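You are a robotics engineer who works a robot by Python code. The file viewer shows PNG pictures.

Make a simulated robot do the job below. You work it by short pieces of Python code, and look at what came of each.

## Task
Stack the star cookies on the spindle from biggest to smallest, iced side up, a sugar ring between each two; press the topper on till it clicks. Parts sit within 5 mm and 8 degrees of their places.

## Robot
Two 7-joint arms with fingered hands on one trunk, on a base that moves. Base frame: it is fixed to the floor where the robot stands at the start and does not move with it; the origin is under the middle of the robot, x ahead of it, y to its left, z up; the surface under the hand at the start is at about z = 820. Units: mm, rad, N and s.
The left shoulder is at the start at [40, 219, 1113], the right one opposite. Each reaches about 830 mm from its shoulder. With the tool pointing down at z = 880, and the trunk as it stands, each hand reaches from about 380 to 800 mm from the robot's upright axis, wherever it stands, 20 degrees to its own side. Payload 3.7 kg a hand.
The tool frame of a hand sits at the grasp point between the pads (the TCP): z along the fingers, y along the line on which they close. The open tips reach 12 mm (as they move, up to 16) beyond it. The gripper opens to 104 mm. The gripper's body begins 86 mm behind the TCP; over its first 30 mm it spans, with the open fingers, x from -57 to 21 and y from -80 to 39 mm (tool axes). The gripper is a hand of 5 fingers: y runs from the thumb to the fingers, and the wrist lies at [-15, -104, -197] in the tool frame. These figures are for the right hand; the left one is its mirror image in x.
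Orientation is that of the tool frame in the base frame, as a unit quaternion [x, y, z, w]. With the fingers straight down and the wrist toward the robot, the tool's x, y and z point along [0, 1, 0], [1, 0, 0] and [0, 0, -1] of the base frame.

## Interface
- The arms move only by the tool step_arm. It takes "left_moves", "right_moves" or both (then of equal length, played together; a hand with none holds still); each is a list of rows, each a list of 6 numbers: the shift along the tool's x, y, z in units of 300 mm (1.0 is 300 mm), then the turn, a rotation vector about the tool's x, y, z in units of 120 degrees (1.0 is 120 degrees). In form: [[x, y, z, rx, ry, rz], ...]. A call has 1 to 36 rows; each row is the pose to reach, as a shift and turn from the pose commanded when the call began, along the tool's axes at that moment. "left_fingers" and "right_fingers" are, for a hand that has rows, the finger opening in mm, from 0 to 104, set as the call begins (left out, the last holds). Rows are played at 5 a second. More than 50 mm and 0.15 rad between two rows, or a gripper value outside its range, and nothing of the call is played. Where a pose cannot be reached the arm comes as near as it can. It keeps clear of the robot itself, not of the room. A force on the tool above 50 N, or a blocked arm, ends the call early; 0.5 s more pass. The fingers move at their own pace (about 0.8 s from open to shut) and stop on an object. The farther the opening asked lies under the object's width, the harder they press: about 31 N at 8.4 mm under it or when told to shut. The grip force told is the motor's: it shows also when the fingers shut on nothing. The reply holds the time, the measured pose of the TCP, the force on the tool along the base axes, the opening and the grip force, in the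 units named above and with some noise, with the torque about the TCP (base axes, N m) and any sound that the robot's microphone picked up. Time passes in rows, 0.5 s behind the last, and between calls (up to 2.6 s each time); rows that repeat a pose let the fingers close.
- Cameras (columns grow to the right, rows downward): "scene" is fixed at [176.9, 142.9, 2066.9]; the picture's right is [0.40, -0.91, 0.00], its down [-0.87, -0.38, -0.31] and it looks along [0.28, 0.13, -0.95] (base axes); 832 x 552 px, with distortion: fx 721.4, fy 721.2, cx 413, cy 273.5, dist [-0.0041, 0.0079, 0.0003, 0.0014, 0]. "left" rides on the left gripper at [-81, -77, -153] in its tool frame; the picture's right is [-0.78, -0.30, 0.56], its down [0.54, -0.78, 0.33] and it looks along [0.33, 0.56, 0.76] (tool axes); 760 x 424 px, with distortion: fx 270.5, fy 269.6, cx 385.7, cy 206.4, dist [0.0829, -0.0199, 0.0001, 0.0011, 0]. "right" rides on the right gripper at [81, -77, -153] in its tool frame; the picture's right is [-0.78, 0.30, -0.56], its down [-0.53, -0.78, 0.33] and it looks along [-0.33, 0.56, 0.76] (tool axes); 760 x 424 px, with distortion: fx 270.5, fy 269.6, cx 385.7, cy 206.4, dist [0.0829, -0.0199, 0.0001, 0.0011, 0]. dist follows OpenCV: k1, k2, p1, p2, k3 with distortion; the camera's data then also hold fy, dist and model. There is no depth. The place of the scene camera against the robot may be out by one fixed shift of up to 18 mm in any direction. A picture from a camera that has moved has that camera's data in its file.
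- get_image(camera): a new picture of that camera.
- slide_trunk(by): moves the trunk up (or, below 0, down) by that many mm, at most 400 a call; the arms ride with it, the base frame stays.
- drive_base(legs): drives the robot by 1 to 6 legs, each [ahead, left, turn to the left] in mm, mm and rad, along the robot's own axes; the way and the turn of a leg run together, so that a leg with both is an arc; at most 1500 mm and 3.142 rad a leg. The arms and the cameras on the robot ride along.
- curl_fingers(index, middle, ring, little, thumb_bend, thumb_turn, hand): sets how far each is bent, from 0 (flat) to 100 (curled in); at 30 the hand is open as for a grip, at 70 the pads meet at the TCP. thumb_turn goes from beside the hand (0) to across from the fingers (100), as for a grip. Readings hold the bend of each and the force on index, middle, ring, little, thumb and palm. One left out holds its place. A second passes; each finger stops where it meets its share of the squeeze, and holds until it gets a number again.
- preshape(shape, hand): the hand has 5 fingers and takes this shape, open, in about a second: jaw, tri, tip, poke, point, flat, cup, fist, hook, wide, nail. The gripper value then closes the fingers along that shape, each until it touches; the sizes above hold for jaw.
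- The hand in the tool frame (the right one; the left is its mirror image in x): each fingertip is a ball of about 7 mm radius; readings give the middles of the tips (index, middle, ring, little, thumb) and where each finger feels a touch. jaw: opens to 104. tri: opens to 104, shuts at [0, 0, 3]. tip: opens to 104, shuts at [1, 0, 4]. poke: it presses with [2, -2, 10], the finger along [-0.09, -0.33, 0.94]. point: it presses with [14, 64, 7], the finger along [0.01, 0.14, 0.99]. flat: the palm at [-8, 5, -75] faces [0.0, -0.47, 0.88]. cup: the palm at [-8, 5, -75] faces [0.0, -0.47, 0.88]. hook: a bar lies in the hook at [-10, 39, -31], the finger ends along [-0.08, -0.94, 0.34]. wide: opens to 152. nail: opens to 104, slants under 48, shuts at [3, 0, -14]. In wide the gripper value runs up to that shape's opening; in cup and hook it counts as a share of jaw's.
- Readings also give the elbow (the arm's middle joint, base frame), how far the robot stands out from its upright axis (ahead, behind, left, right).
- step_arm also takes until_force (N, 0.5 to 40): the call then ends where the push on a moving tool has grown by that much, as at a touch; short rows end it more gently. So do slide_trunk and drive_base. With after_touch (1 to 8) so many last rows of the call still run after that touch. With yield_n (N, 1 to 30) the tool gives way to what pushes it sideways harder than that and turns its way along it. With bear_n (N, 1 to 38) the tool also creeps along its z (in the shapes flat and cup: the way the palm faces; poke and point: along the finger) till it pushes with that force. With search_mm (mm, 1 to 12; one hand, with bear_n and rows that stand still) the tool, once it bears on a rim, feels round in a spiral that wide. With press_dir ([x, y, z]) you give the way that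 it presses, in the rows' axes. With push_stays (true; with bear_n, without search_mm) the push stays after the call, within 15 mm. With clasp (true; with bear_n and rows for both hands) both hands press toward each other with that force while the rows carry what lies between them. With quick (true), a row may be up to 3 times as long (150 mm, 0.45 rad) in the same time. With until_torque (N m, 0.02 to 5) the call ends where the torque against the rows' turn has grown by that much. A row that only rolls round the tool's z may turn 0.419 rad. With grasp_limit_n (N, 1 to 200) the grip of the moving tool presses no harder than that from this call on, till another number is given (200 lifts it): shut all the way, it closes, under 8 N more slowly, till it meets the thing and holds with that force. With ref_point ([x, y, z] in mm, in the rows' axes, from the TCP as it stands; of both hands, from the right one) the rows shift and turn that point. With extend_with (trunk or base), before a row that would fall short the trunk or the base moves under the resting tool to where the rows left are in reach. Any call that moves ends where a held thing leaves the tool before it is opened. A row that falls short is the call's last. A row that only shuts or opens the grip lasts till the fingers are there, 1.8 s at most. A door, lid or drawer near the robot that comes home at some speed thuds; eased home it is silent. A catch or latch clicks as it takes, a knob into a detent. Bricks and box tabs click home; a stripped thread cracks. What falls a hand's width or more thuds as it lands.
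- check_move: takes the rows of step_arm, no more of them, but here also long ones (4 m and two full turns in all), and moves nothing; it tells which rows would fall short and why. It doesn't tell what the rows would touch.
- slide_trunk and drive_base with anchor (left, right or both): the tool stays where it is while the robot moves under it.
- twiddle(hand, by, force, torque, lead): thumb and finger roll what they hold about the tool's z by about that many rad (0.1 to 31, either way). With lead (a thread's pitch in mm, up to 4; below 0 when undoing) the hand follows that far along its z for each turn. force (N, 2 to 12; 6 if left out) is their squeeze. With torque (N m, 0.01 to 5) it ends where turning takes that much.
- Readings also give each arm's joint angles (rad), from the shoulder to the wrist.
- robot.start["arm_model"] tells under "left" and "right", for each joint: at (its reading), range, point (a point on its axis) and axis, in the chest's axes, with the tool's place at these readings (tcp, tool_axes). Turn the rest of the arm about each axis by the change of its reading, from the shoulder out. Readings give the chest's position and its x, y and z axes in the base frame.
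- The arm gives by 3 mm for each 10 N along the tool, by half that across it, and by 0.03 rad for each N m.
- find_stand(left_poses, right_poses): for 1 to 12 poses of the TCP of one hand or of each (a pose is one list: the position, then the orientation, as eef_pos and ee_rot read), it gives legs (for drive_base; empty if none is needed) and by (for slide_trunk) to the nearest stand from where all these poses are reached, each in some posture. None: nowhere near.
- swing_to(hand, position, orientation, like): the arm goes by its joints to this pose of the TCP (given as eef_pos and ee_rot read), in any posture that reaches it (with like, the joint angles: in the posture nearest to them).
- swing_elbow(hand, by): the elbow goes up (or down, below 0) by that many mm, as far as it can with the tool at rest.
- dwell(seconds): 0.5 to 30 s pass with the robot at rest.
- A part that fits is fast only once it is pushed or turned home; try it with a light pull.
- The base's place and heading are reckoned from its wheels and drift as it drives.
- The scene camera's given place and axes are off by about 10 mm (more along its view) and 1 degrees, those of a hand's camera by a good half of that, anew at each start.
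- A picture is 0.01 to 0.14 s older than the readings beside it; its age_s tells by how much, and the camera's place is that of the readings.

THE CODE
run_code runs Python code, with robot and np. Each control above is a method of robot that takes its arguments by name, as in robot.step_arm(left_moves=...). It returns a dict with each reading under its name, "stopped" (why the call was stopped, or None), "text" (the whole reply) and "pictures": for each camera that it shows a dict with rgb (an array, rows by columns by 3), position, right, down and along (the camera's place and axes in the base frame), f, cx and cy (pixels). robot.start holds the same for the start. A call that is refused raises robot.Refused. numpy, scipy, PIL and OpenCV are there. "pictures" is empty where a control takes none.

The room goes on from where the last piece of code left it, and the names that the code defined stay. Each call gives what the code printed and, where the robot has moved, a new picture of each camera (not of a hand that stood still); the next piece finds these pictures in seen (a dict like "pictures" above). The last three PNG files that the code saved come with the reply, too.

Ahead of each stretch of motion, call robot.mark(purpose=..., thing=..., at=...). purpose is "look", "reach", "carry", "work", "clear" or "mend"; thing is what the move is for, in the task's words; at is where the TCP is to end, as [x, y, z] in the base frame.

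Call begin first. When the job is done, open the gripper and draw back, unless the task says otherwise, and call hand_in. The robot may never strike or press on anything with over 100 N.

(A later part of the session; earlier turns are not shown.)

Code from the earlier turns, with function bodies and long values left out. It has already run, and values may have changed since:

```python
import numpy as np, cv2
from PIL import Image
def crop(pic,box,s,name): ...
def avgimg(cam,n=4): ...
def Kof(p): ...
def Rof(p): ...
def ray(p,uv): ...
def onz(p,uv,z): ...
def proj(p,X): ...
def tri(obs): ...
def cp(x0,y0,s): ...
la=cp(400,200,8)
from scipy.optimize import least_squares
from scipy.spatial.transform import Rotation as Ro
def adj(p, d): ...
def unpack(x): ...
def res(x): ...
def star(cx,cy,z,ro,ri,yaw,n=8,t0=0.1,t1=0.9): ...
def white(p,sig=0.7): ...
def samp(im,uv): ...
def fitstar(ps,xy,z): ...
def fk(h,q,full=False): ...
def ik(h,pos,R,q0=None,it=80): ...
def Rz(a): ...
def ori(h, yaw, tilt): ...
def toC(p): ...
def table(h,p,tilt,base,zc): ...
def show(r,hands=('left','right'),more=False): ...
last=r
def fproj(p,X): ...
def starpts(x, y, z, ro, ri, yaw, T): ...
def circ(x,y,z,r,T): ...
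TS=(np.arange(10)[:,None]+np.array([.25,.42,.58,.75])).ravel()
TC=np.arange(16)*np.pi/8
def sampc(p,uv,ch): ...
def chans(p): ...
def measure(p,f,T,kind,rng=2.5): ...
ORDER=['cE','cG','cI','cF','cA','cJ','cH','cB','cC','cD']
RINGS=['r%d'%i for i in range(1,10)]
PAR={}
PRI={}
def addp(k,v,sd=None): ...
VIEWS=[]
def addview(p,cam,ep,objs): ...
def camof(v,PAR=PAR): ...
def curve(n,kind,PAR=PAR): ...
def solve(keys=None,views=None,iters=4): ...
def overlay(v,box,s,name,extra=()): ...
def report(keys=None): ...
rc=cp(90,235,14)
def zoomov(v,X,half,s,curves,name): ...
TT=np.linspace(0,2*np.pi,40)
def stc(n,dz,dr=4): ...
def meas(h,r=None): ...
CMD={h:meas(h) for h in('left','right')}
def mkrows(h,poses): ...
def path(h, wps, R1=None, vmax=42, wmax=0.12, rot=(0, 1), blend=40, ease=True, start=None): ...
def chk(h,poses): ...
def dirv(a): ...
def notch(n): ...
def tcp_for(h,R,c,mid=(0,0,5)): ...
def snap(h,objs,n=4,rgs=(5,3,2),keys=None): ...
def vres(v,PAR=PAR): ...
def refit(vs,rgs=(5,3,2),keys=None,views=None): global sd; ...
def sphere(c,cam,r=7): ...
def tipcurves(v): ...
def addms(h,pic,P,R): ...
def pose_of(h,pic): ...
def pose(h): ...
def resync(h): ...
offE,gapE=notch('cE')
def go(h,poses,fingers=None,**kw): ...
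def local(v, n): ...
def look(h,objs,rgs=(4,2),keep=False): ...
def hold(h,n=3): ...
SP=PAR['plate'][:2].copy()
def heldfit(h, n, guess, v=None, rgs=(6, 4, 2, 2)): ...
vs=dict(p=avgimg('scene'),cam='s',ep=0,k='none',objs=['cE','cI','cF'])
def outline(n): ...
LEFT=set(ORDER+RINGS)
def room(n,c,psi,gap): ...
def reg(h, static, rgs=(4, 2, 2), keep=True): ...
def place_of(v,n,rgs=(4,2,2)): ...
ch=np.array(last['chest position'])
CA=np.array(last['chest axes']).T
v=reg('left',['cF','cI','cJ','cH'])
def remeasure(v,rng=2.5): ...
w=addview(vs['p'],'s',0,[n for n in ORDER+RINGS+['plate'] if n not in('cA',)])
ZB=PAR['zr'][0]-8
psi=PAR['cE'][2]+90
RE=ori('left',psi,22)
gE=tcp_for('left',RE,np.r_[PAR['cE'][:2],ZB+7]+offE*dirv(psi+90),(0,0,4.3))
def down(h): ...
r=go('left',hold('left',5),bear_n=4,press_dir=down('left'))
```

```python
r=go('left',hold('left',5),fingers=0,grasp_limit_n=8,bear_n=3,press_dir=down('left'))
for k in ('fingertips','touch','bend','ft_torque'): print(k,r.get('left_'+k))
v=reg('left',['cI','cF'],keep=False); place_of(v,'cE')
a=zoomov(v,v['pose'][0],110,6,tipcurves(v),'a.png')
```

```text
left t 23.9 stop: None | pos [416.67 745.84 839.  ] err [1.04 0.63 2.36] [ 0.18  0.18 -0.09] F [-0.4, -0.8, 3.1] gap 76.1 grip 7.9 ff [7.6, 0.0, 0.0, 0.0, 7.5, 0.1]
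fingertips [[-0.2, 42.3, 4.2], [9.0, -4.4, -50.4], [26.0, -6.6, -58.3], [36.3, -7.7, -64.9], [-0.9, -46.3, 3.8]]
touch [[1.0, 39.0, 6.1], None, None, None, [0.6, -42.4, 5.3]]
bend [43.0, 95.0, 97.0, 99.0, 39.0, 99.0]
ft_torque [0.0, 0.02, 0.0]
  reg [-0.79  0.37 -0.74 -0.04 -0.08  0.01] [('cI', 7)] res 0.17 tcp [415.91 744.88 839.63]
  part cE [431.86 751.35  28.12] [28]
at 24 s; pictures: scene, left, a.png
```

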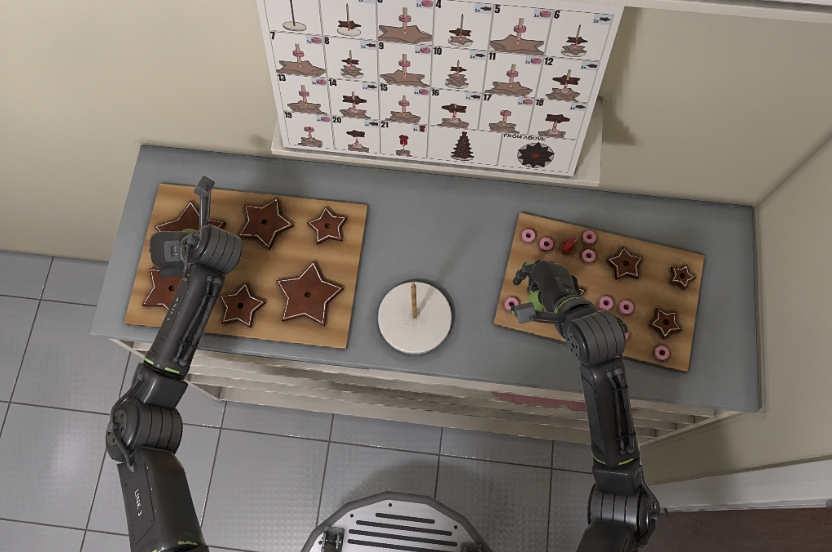

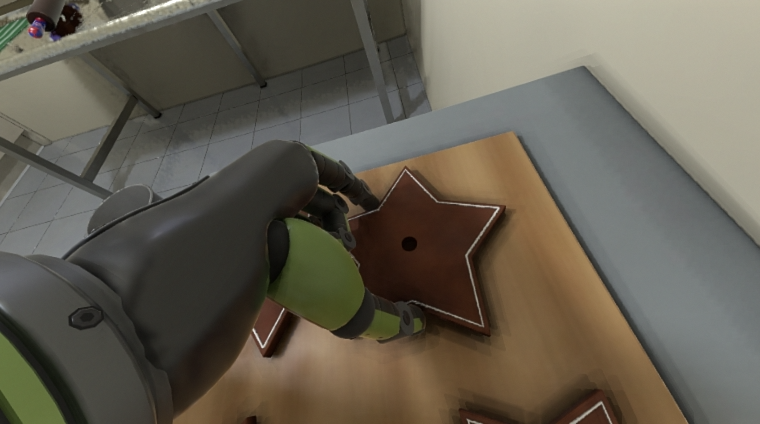

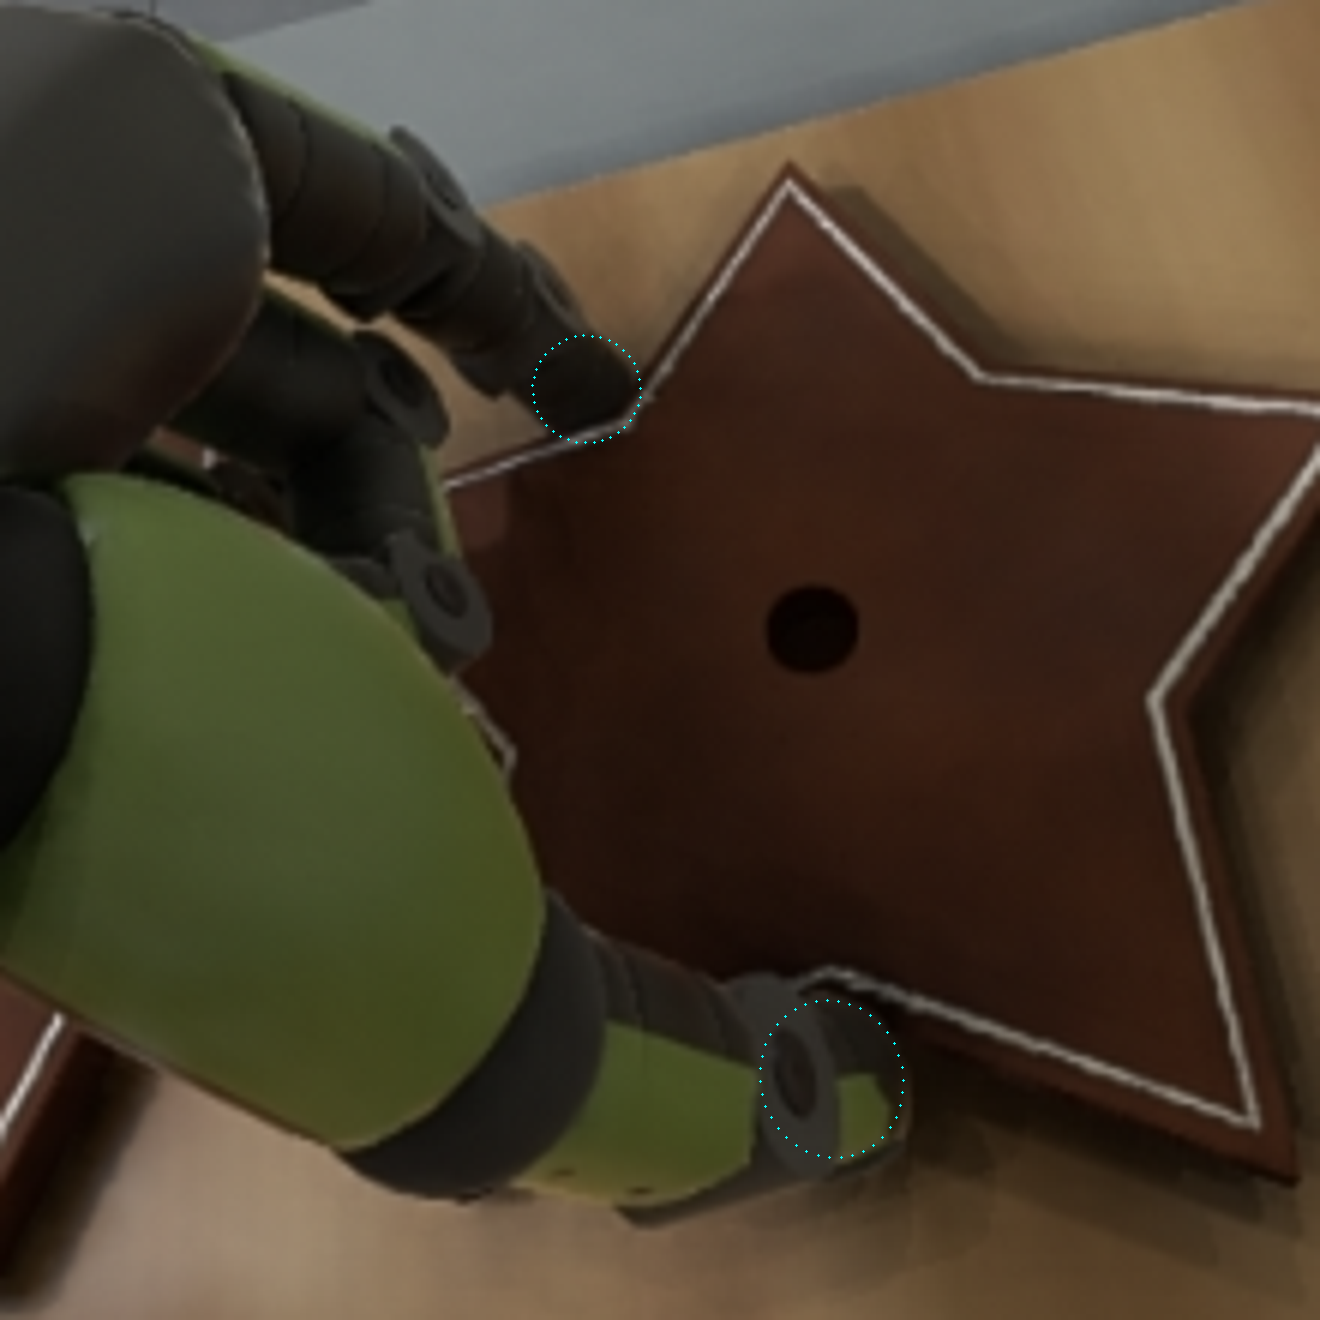

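```python
robot.mark(purpose='carry',thing='biggest star cookie',at=[float(SP[0]-9),float(SP[1]+12),845.])
P0,R0_=CMD['left']
r=go('left',[(P0+[0,0,z],R0_) for z in (2,5,10,17,24)])
def fing(h): print('   tips',[last[h+'_fingertips'][i] for i in(0,4)],'touch',last.get(h+'_touch'),'T',last[h+'_ft_torque'])
fing('left')
x,v=heldfit('left','cE',[*PAR['cE'][:2],ZB+8+24,PAR['cE'][2]])
a=zoomov(v,x[:3],130,5,v['held']+tipcurves(v),'a.png')
```

```text
left t 25.4 stop: None | pos [415.55 744.83 861.5 ] err [-0.35 -0.04 -2.12] [-0.02 -0.1  -0.02] F [0.1, 0.2, -1.1] gap 73.1 grip 8.1 ff [7.7, 0.1, 0.1, 0.0, 7.6, 0.1]
    real - commanded [-1.12 -1.01 -1.5 ]
   tips [[1.2, 41.9, 4.5], [-0.8, -45.8, 2.8]] touch [[0.2, 37.5, 4.2], None, None, None, [0.6, -39.5, 3.5]] T [0.03, 0.0, 0.02]
held cE [430.85 751.07 858.19  -2.65   3.96  28.19] n [53, 16] res 0.29 from tcp [15.3   6.24 -3.31]
at 25 s; pictures: scene, left, a.png
```

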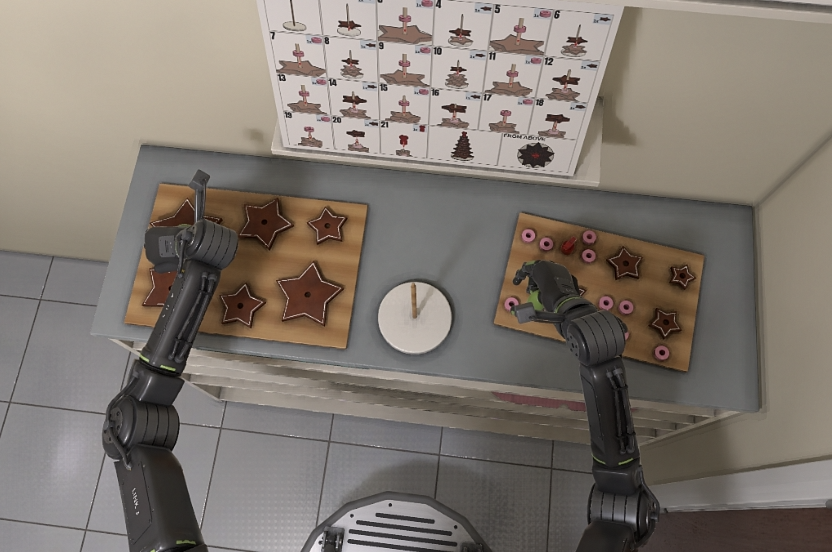

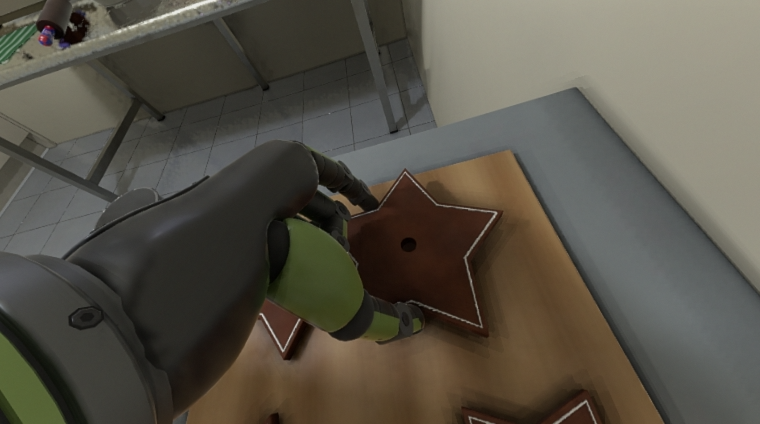

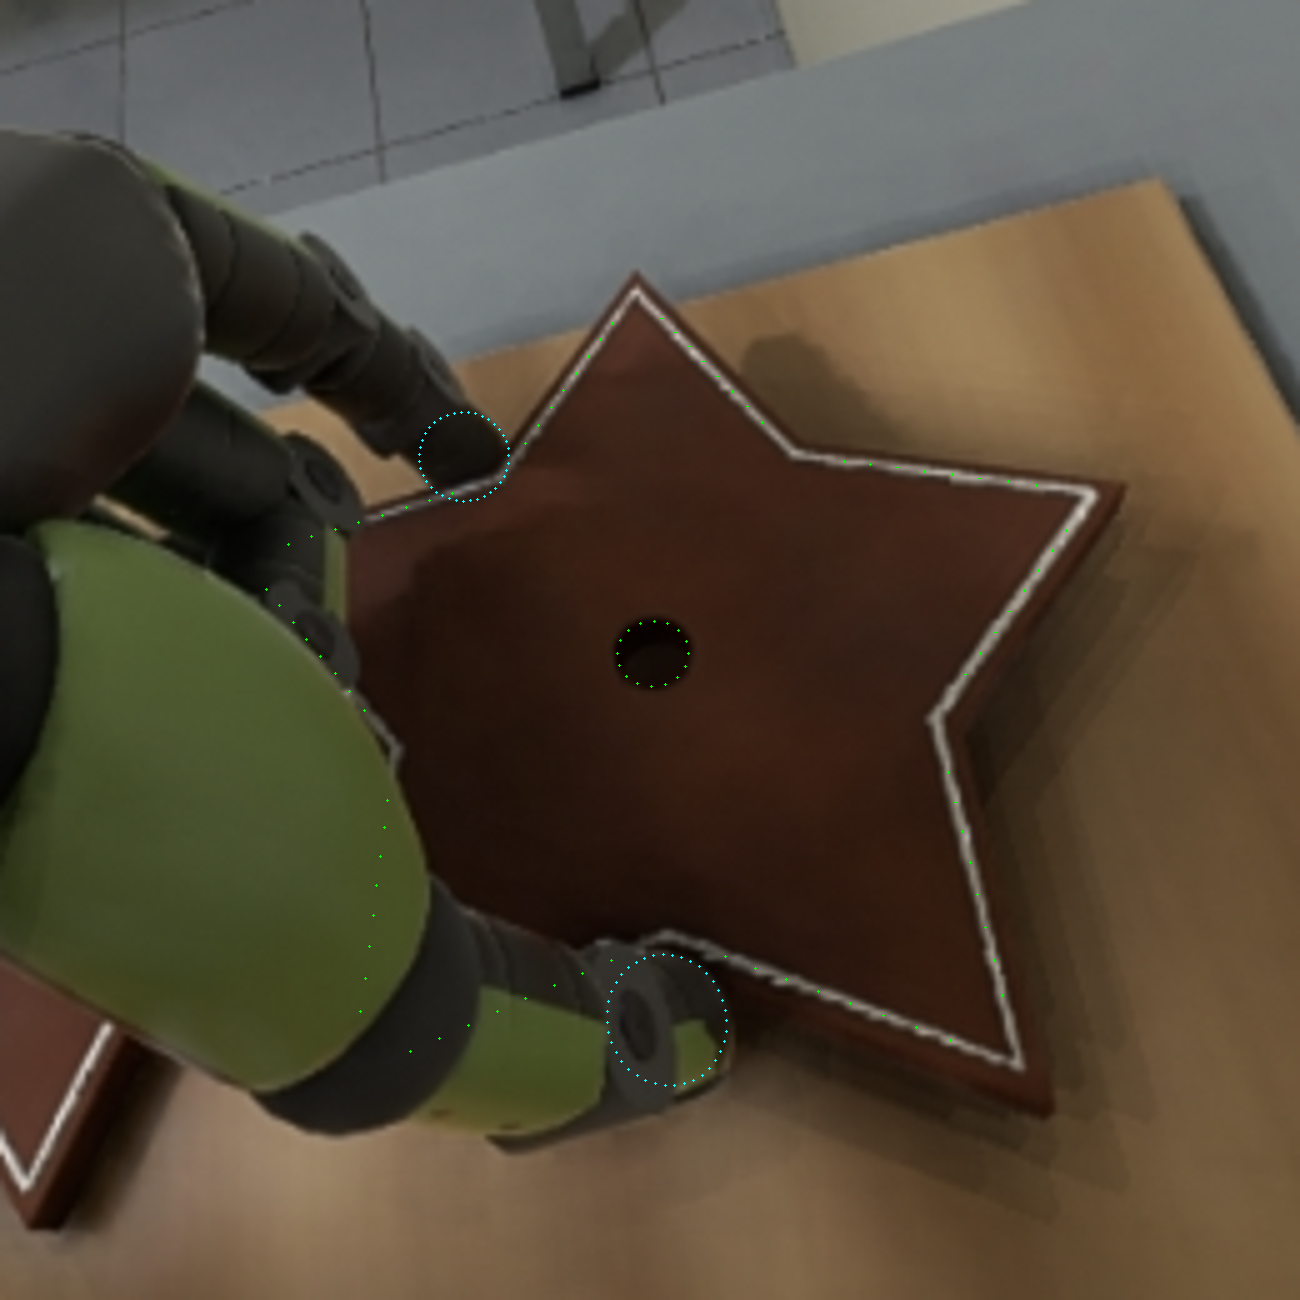

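```python
def partR(x): return Ro.from_rotvec(np.radians([x[3],x[4],0])).as_matrix()@Rz(x[5])
def grip_of(x,v): P,R=v['pose']; return R.T@(x[:3]-P),R.T@partR(x)
def tool_for(G,top,yaw):
    R=Rz(yaw)@G[1].T; return np.array(top,float)-R@G[0],R
G=grip_of(x,v); vheld=v
PRI['zr']=(np.array([834.9]),np.array([0.6]))
sd=solve(iters=3); report(['r','l','zi','zr','plate'])
cs=[camof(w) for w in VIEWS]
tipX,e=tri([(cs[5],rc(316,252)),(cs[1],la(243,424))]); print('tip',tipX,e)
ZB=PAR['zr'][0]-8; SP=(PAR['plate'][:2]+tipX[:2])/2; ZT=tipX[2]; ZP=PAR['plate'][2]
x,v=heldfit('left','cE',x[[0,1,2,5]],v=vheld); G=grip_of(x,v)
AL=18.05
Pt,Rt=tool_for(G,[*SP,ZT+8+12],AL-72); print(Pt,Rt.T@[0,0,1],np.degrees(np.arctan2(Rt[1,1],Rt[0,1])))
P0=CMD['left'][0]
pp=path('left',[P0+[0,-20,70],[Pt[0]-5,Pt[1]+120,Pt[2]+8],Pt],Rt,vmax=38,rot=(0.05,.85),blend=80); print(len(pp),[p[0].round(0) for p in pp]); chk('left',pp+[(Pt-[0,0,190],Rt)])
```

```text
r [ 2.5  -1.07  1.01 -0.71  0.16 -0.06] [1.35 1.26 1.   0.11 0.1  0.13]
l [ 1.46  5.3   3.45 -0.19  0.01  0.27] [0.65 0.75 0.87 0.09 0.09 0.13]
zi [835.7] [0.57]
zr [835.25] [0.55]
plate [462.2  310.52 832.87  64.47] [1.22 0.97 0.72 0.18]
tip [ 462.4   310.38 1017.11] [array([0.4, 0.2]), array([-0.2,  0.1])]
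held cE [430.93 751.3  856.14  -2.63   3.97  28.12] n [53, 16] res 0.3 from tcp [15.38  6.47 -5.36]
[ 453.51  325.08 1041.09] [-0.44  0.01 -0.9 ] 35.7922382490414
20 [array([416., 744., 866.]), array([416., 741., 875.]), array([416., 736., 891.]), array([416., 727., 911.]), array([418., 707., 932.]), array([421., 680., 949.]), array([424., 650., 963.]), array([428., 621., 975.]), array([431., 591., 988.]), array([ 435.,  561., 1000.]), array([ 438.,  531., 1013.]), array([ 442.,  502., 1025.]), array([ 445.,  471., 1035.]), array([ 448.,  439., 1042.]), array([ 450.,  407., 1045.]), array([ 451.,  378., 1045.]), array([ 452.,  355., 1043.]), array([ 453.,  339., 1042.]), array([ 453.,  329., 1041.]), array([ 454.,  325., 1041.])]
every row is in reach
left fingertips at the last pose, as now bent (base frame): [[489.0, 349.0, 847.0], [432.0, 351.0, 899.0], [420.0, 364.0, 898.0], [411.0, 373.0, 898.0], [418.0, 297.0, 847.0]]
at 25 s; pictures: scene
```

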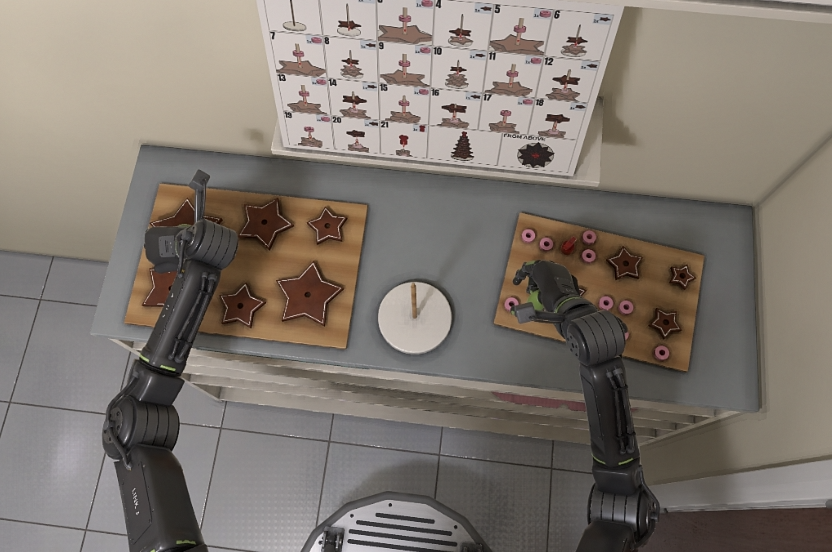

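```python
r=go('left',pp); fing('left')
def sview(objs=()):
    v=dict(p=avgimg('scene',4),cam='s',ep=0,k='none',objs=list(objs),M=[]); chans(v['p']); return v
def heldfit2(h,n,x0,vs_,rgs=(5,3,2,2)):
    # pose of the held part from several pictures; each hand picture may be off by a small shift
    x=np.array(x0,float); g0=x.copy(); qs=[camof(v) for v in vs_]
    def cv_(x,kind):
        R=partR(x)
        if kind=='ice': return lambda T: starpts(0,0,0.45,PAR[n][3],PAR[n][4],0,T)@R.T+x[:3]
        rad={'hole':5.1,'rout':PAR['rr'][0],'rin':PAR['rr'][1]}[kind]
        return lambda T: circ(0,0,0,rad,T)@R.T+x[:3]
    TD=(np.arange(10)[:,None]+np.linspace(.18,.82,8)).ravel(); TC2=np.arange(40)*np.pi/20
    kinds=[('ice',TD),('hole',TC)] if n[0]=='c' else [('rout',TC2),('rin',TC2[::2])]
    for rg in rgs:
        M=[(q,k,measure(q,cv_(x,k),T,k,min(rg,(3 if v['cam']!='s' else 1.5) if k in('hole','rin') else (9 if v['cam']!='s' else 3)))) for q,v in zip(qs,vs_) for k,T in kinds]
        def f(x): return np.concatenate([((fproj(q,cv_(x,k)(m[:,0]))-m[:,1:3])*m[:,3:5]).sum(1)/(.3 if k!='hole' else .8) for q,k,m in M if len(m)]+[(x-g0)/[10,10,3 if n[0]=='c' else 0.7,6,6,10]])
        s_=least_squares(f,x,loss='cauchy'); x=s_.x
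    for v in vs_: v['held']=[(cv_(x,k)(T),(0,255,0)) for k,T in kinds]
    print('  held',n,[v['cam'] for v in vs_],x,'n',[len(m) for q,k,m in M],'res',np.median(np.abs(s_.fun)).round(2),'off spindle',x[:2]-SP)
    return x
def predict(h,G):
    P,R=CMD[h]; Rp=R@G[1]; yaw=np.degrees(np.arctan2(Rp[1,0],Rp[0,0])); rv=np.degrees(Ro.from_matrix(Rp@Rz(-yaw)).as_rotvec())
    return np.r_[P+R@G[0],rv[:2],yaw]
LEFT.discard('cE')
v=reg('left',['plate','cG','cH','cA','r5','r1','r2','cJ']); vs=sview()
x0=predict('left',G); print(x0)
x=heldfit2('left','cE',x0,[v]); xs=heldfit2('left','cE',x,[vs]); xb=heldfit2('left','cE',x,[v,vs])
spc=[(circ(*SP,z,4,TT),(0,0,255)) for z in (ZP,ZT-12)]+[([*SP,ZT],(255,255,0))]
a=zoomov(v,x[:3],150,4,v['held']+spc,'a.png'); a=zoomov(vs,x[:3],70,8,vs['held']+spc,'b.png')
Image.fromarray(avgimg('right')['rgb']).resize((1520,848),Image.BICUBIC).save('c.png')
```

```text
left t 30.6 stop: None | pos [ 455.78  324.98 1040.62] err [ 2.27 -0.1  -0.47] [0.16 0.19 0.3 ] F [-0.2, -0.3, -0.4] gap 73.1 grip 8.6 ff [7.3, 0.1, 0.0, 0.0, 7.3, 0.0]
    real - commanded [ 1.15 -1.11 -1.97]
   tips [[1.2, 41.9, 4.5], [-1.3, -46.0, 2.7]] touch [[1.4, 38.0, 3.8], None, None, None, [0.2, -39.7, 2.4]] T [0.03, -0.02, 0.0]
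  reg [-0.11  1.12  0.32 -0.12 -0.06 -0.05] [('plate', 14), ('cG', 15), ('cA', 11), ('r5', 16), ('r5', 8), ('r1', 16), ('r1', 8), ('r2', 16), ('r2', 8)] res 0.11 tcp [ 454.57  325.02 1039.65]
[ 463.44  310.46 1035.58    0.14    0.3   -53.56]
  held cE ['l'] [ 463.62  310.28 1033.98    4.11    3.25  -53.36] n [54, 9] res 0.21 off spindle [ 1.33 -0.17]
  held cE ['s'] [ 463.61  309.71 1033.51    3.32    3.68  -53.15] n [44, 7] res 0.16 off spindle [ 1.32 -0.75]
  held cE ['l', 's'] [ 463.73  310.2  1033.61    4.44    2.99  -53.26] n [54, 9, 46, 7] res 0.35 off spindle [ 1.43 -0.25]
at 31 s; pictures: scene, left, a.png, b.png, c.png
```

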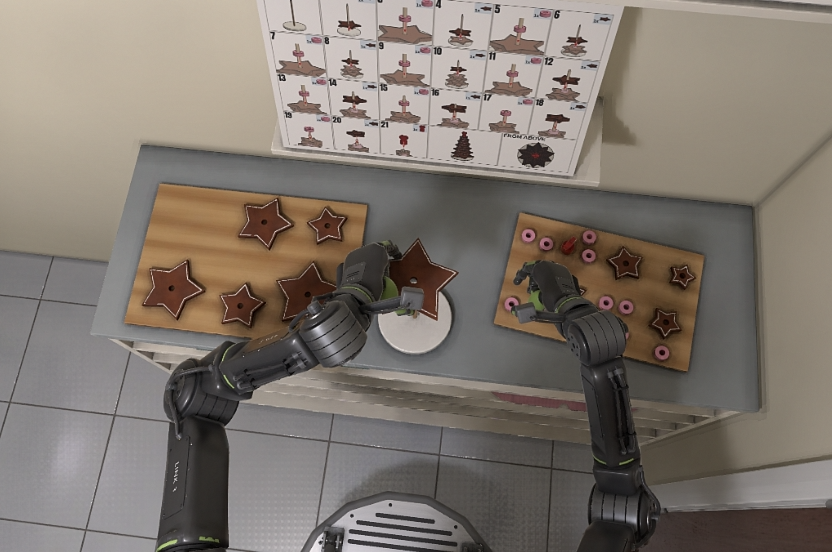

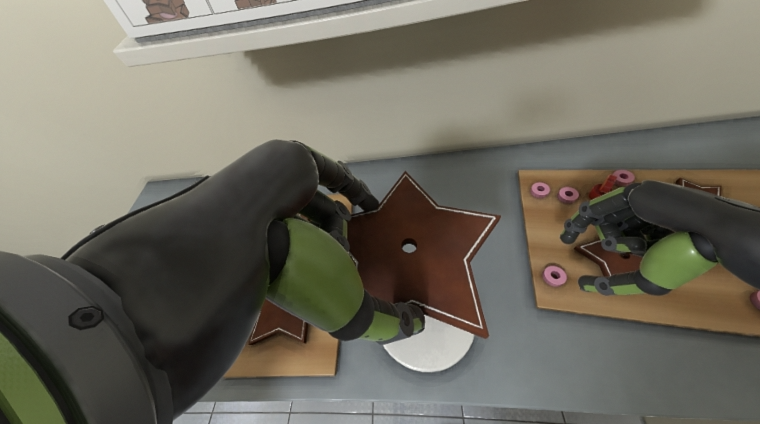

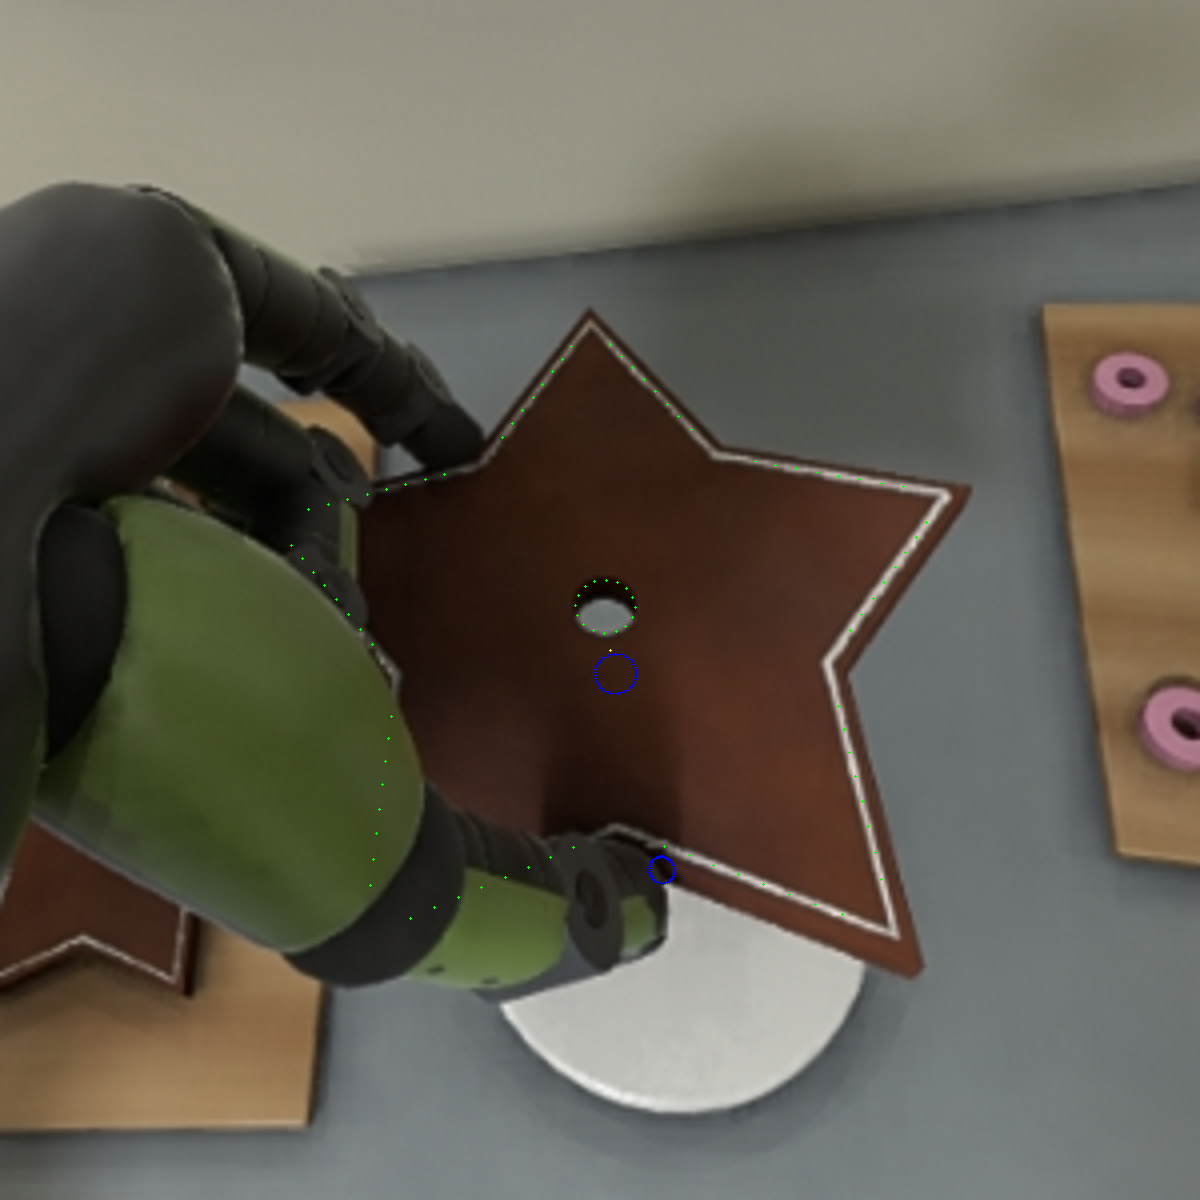

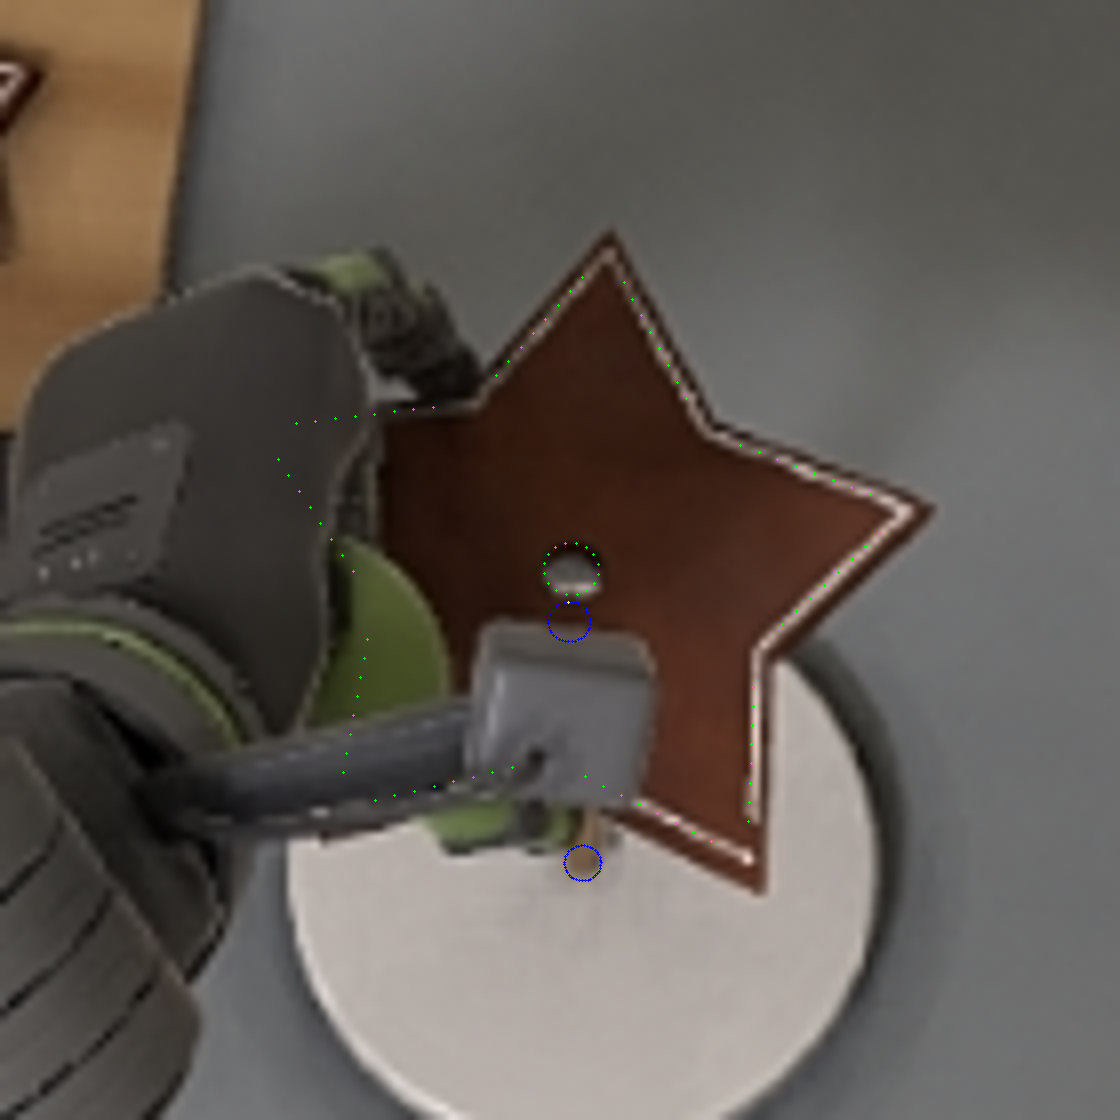

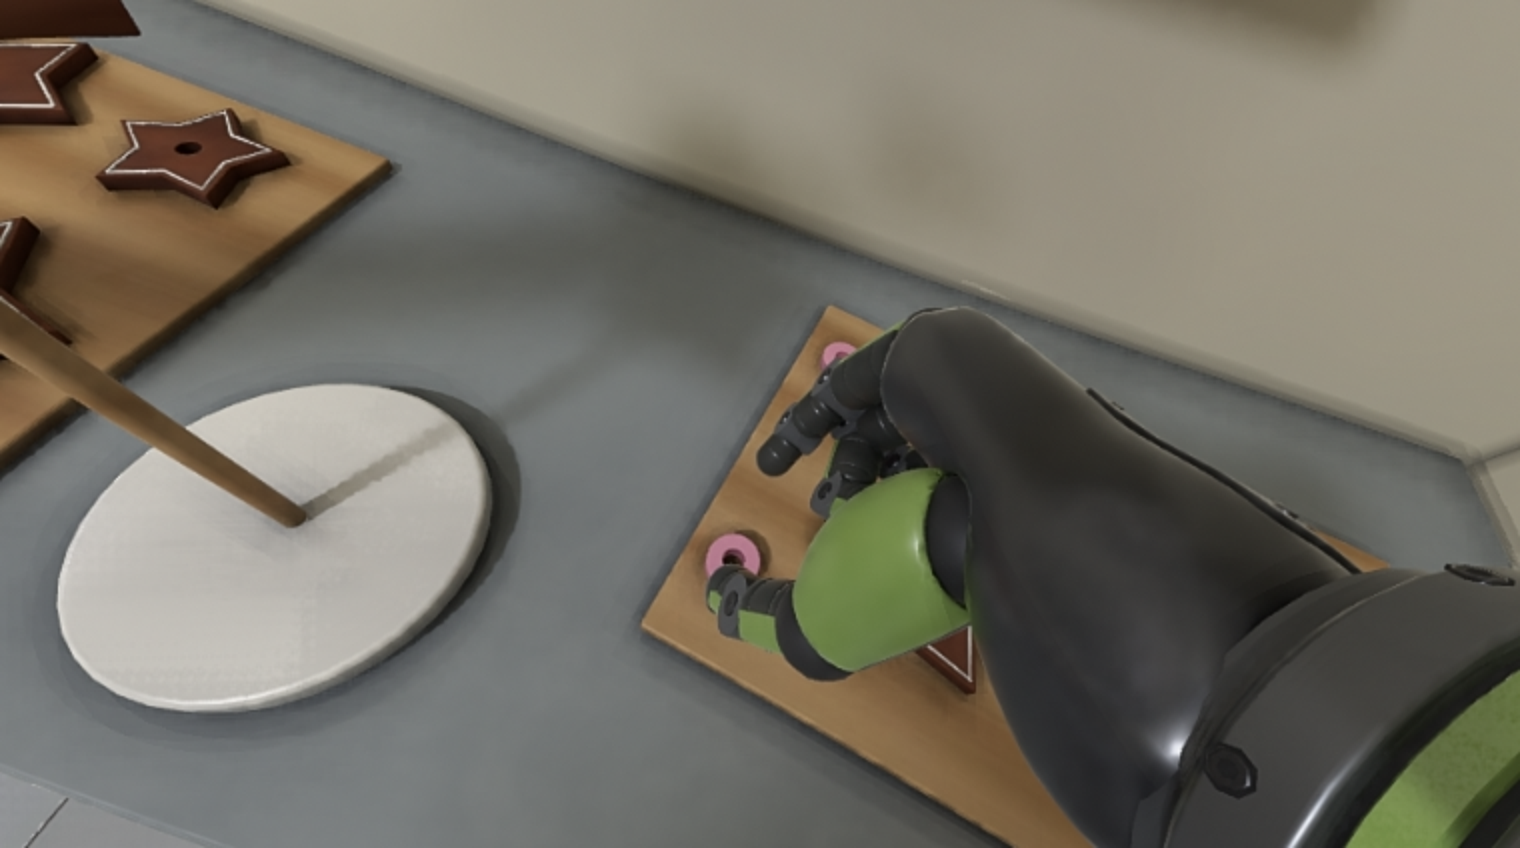

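```python
def midoff(x): c_=x[:3]-4*partR(x)[:,2]; return np.r_[SP-c_[:2],0]
P0,R0_=CMD['left']; d=midoff(xb); print(d); G=grip_of(xb,v)
rows=[(P0+d*min(1,z/6)-[0,0,z],R0_) for z in np.arange(4,37,4.)]
r=go('left',rows,until_force=4); fing('left')
v=reg('left',['plate','cG','cA','r5','r1','r2'],keep=False); vs=sview()
xb=heldfit2('left','cE',predict('left',G),[v,vs])
a=zoomov(v,xb[:3],60,8,v['held']+spc,'a.png')
```

```text
[-1.22 -0.06  0.  ]
left t 32.7 stop: None | pos [ 454.83  324.4  1003.55] err [ 1.49 -0.56 -0.09] [ 0.02 -0.14 -0.17] F [0.2, -1.0, -0.9] gap 73.1 grip 7.9 ff [7.5, 0.0, 0.0, 0.0, 7.5, 0.0]
    real - commanded [ 1.43 -1.63 -3.03]
   tips [[1.2, 41.9, 4.5], [0.5, -45.6, 3.3]] touch [[0.9, 37.1, 4.6], None, None, None, [0.3, -40.3, 2.8]] T [-0.01, -0.02, 0.0]
  reg [-0.93  1.37 -0.28 -0.16 -0.16 -0.03] [('plate', 16), ('cG', 7), ('cA', 11), ('r5', 16), ('r5', 8), ('r1', 16), ('r1', 8), ('r2', 16), ('r2', 8)] res 0.14 tcp [ 452.66  325.26 1003.07]
  held cE ['l', 's'] [461.48 310.56 998.47   1.87   2.07 -53.69] n [53, 9, 45, 5] res 0.31 off spindle [-0.82  0.11]
at 33 s; pictures: scene, left, a.png
```

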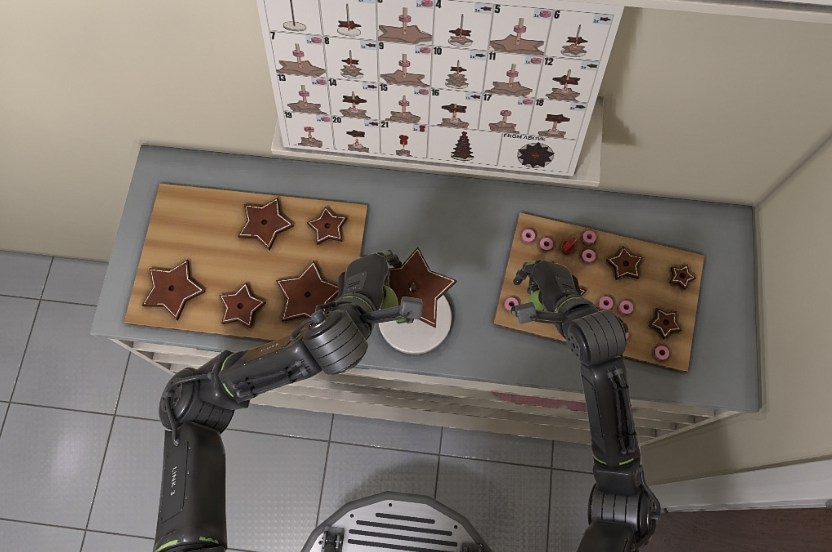

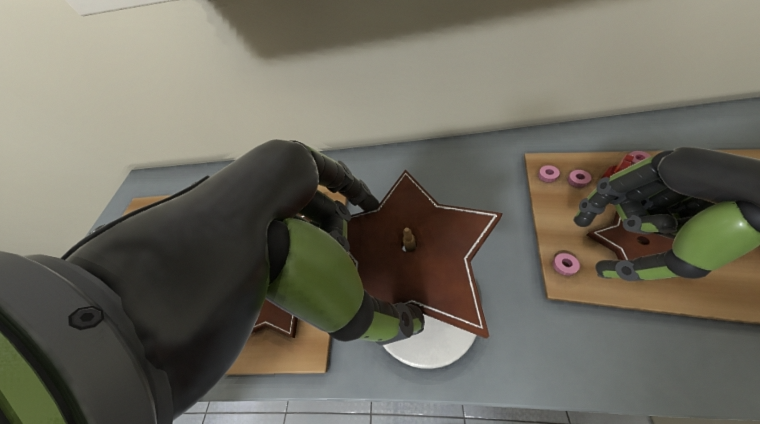

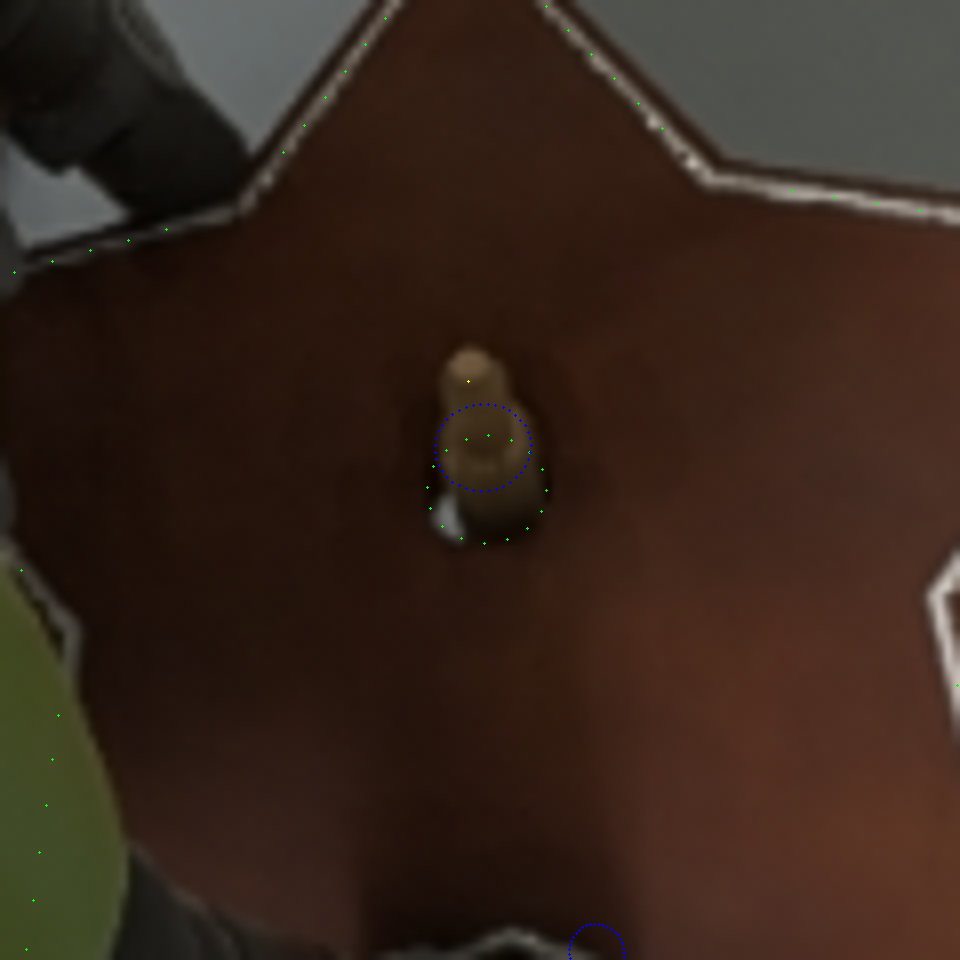

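```python
q=camof(v); c_=fproj(q,xb[None,:3])[0]; zc=cp(int(c_[0]-60),int(c_[1]-60),8); tipobs=[(camof(VIEWS[5]),rc(316,252)),(camof(VIEWS[1]),la(243,424)),(q,zc(470,365))]
print(tri(tipobs))
G=grip_of(xb,v); P0,R0_=CMD['left']; d=midoff(xb); print(d)
r=go('left',path('left',[P0+d-[0,0,20],P0+d-[0,0,80]],vmax=16)); fing('left')
v=reg('left',['plate','cG','cA','r5','r1','r2'],keep=False); vs=sview()
xb=heldfit2('left','cE',predict('left',G),[v,vs])
vr=look('right',[]); 
a=zoomov(v,xb[:3],100,6,v['held']+spc+[([*SP,ZT],(255,255,0))],'a.png')
```

```text
(array([ 462.3 ,  310.01, 1018.84]), [array([0.2, 0.2]), array([-0.6, -0.4]), array([0.1, 0.9])])
[ 0.96 -0.24  0.  ]
left t 34.4 stop: None | pos [455.11 322.82 922.49] err [ 1.49 -2.2  -0.59] [-0.13 -0.16 -0.01] F [-0.6, 0.2, -0.9] gap 73.0 grip 7.7 ff [7.4, 0.0, 0.0, 0.0, 7.5, 0.1]
    real - commanded [ 0.74 -2.97 -4.1 ]
   tips [[1.2, 41.9, 4.5], [0.5, -45.6, 3.3]] touch [[0.7, 36.4, 4.7], None, None, None, [-0.2, -40.5, 2.9]] T [0.04, 0.02, -0.02]
  reg [-1.1   0.58 -0.25 -0.05 -0.06  0.04] [('plate', 16), ('cA', 23), ('r5', 16), ('r5', 8), ('r1', 16), ('r1', 8), ('r2', 15), ('r2', 8)] res 0.14 tcp [453.95 323.85 922.53]
  held cE ['l', 's'] [462.6  309.29 917.     4.75   4.52 -53.88] n [49, 6, 47, 6] res 0.4 off spindle [ 0.3  -1.16]
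at 34 s; pictures: scene, left, a.png
```

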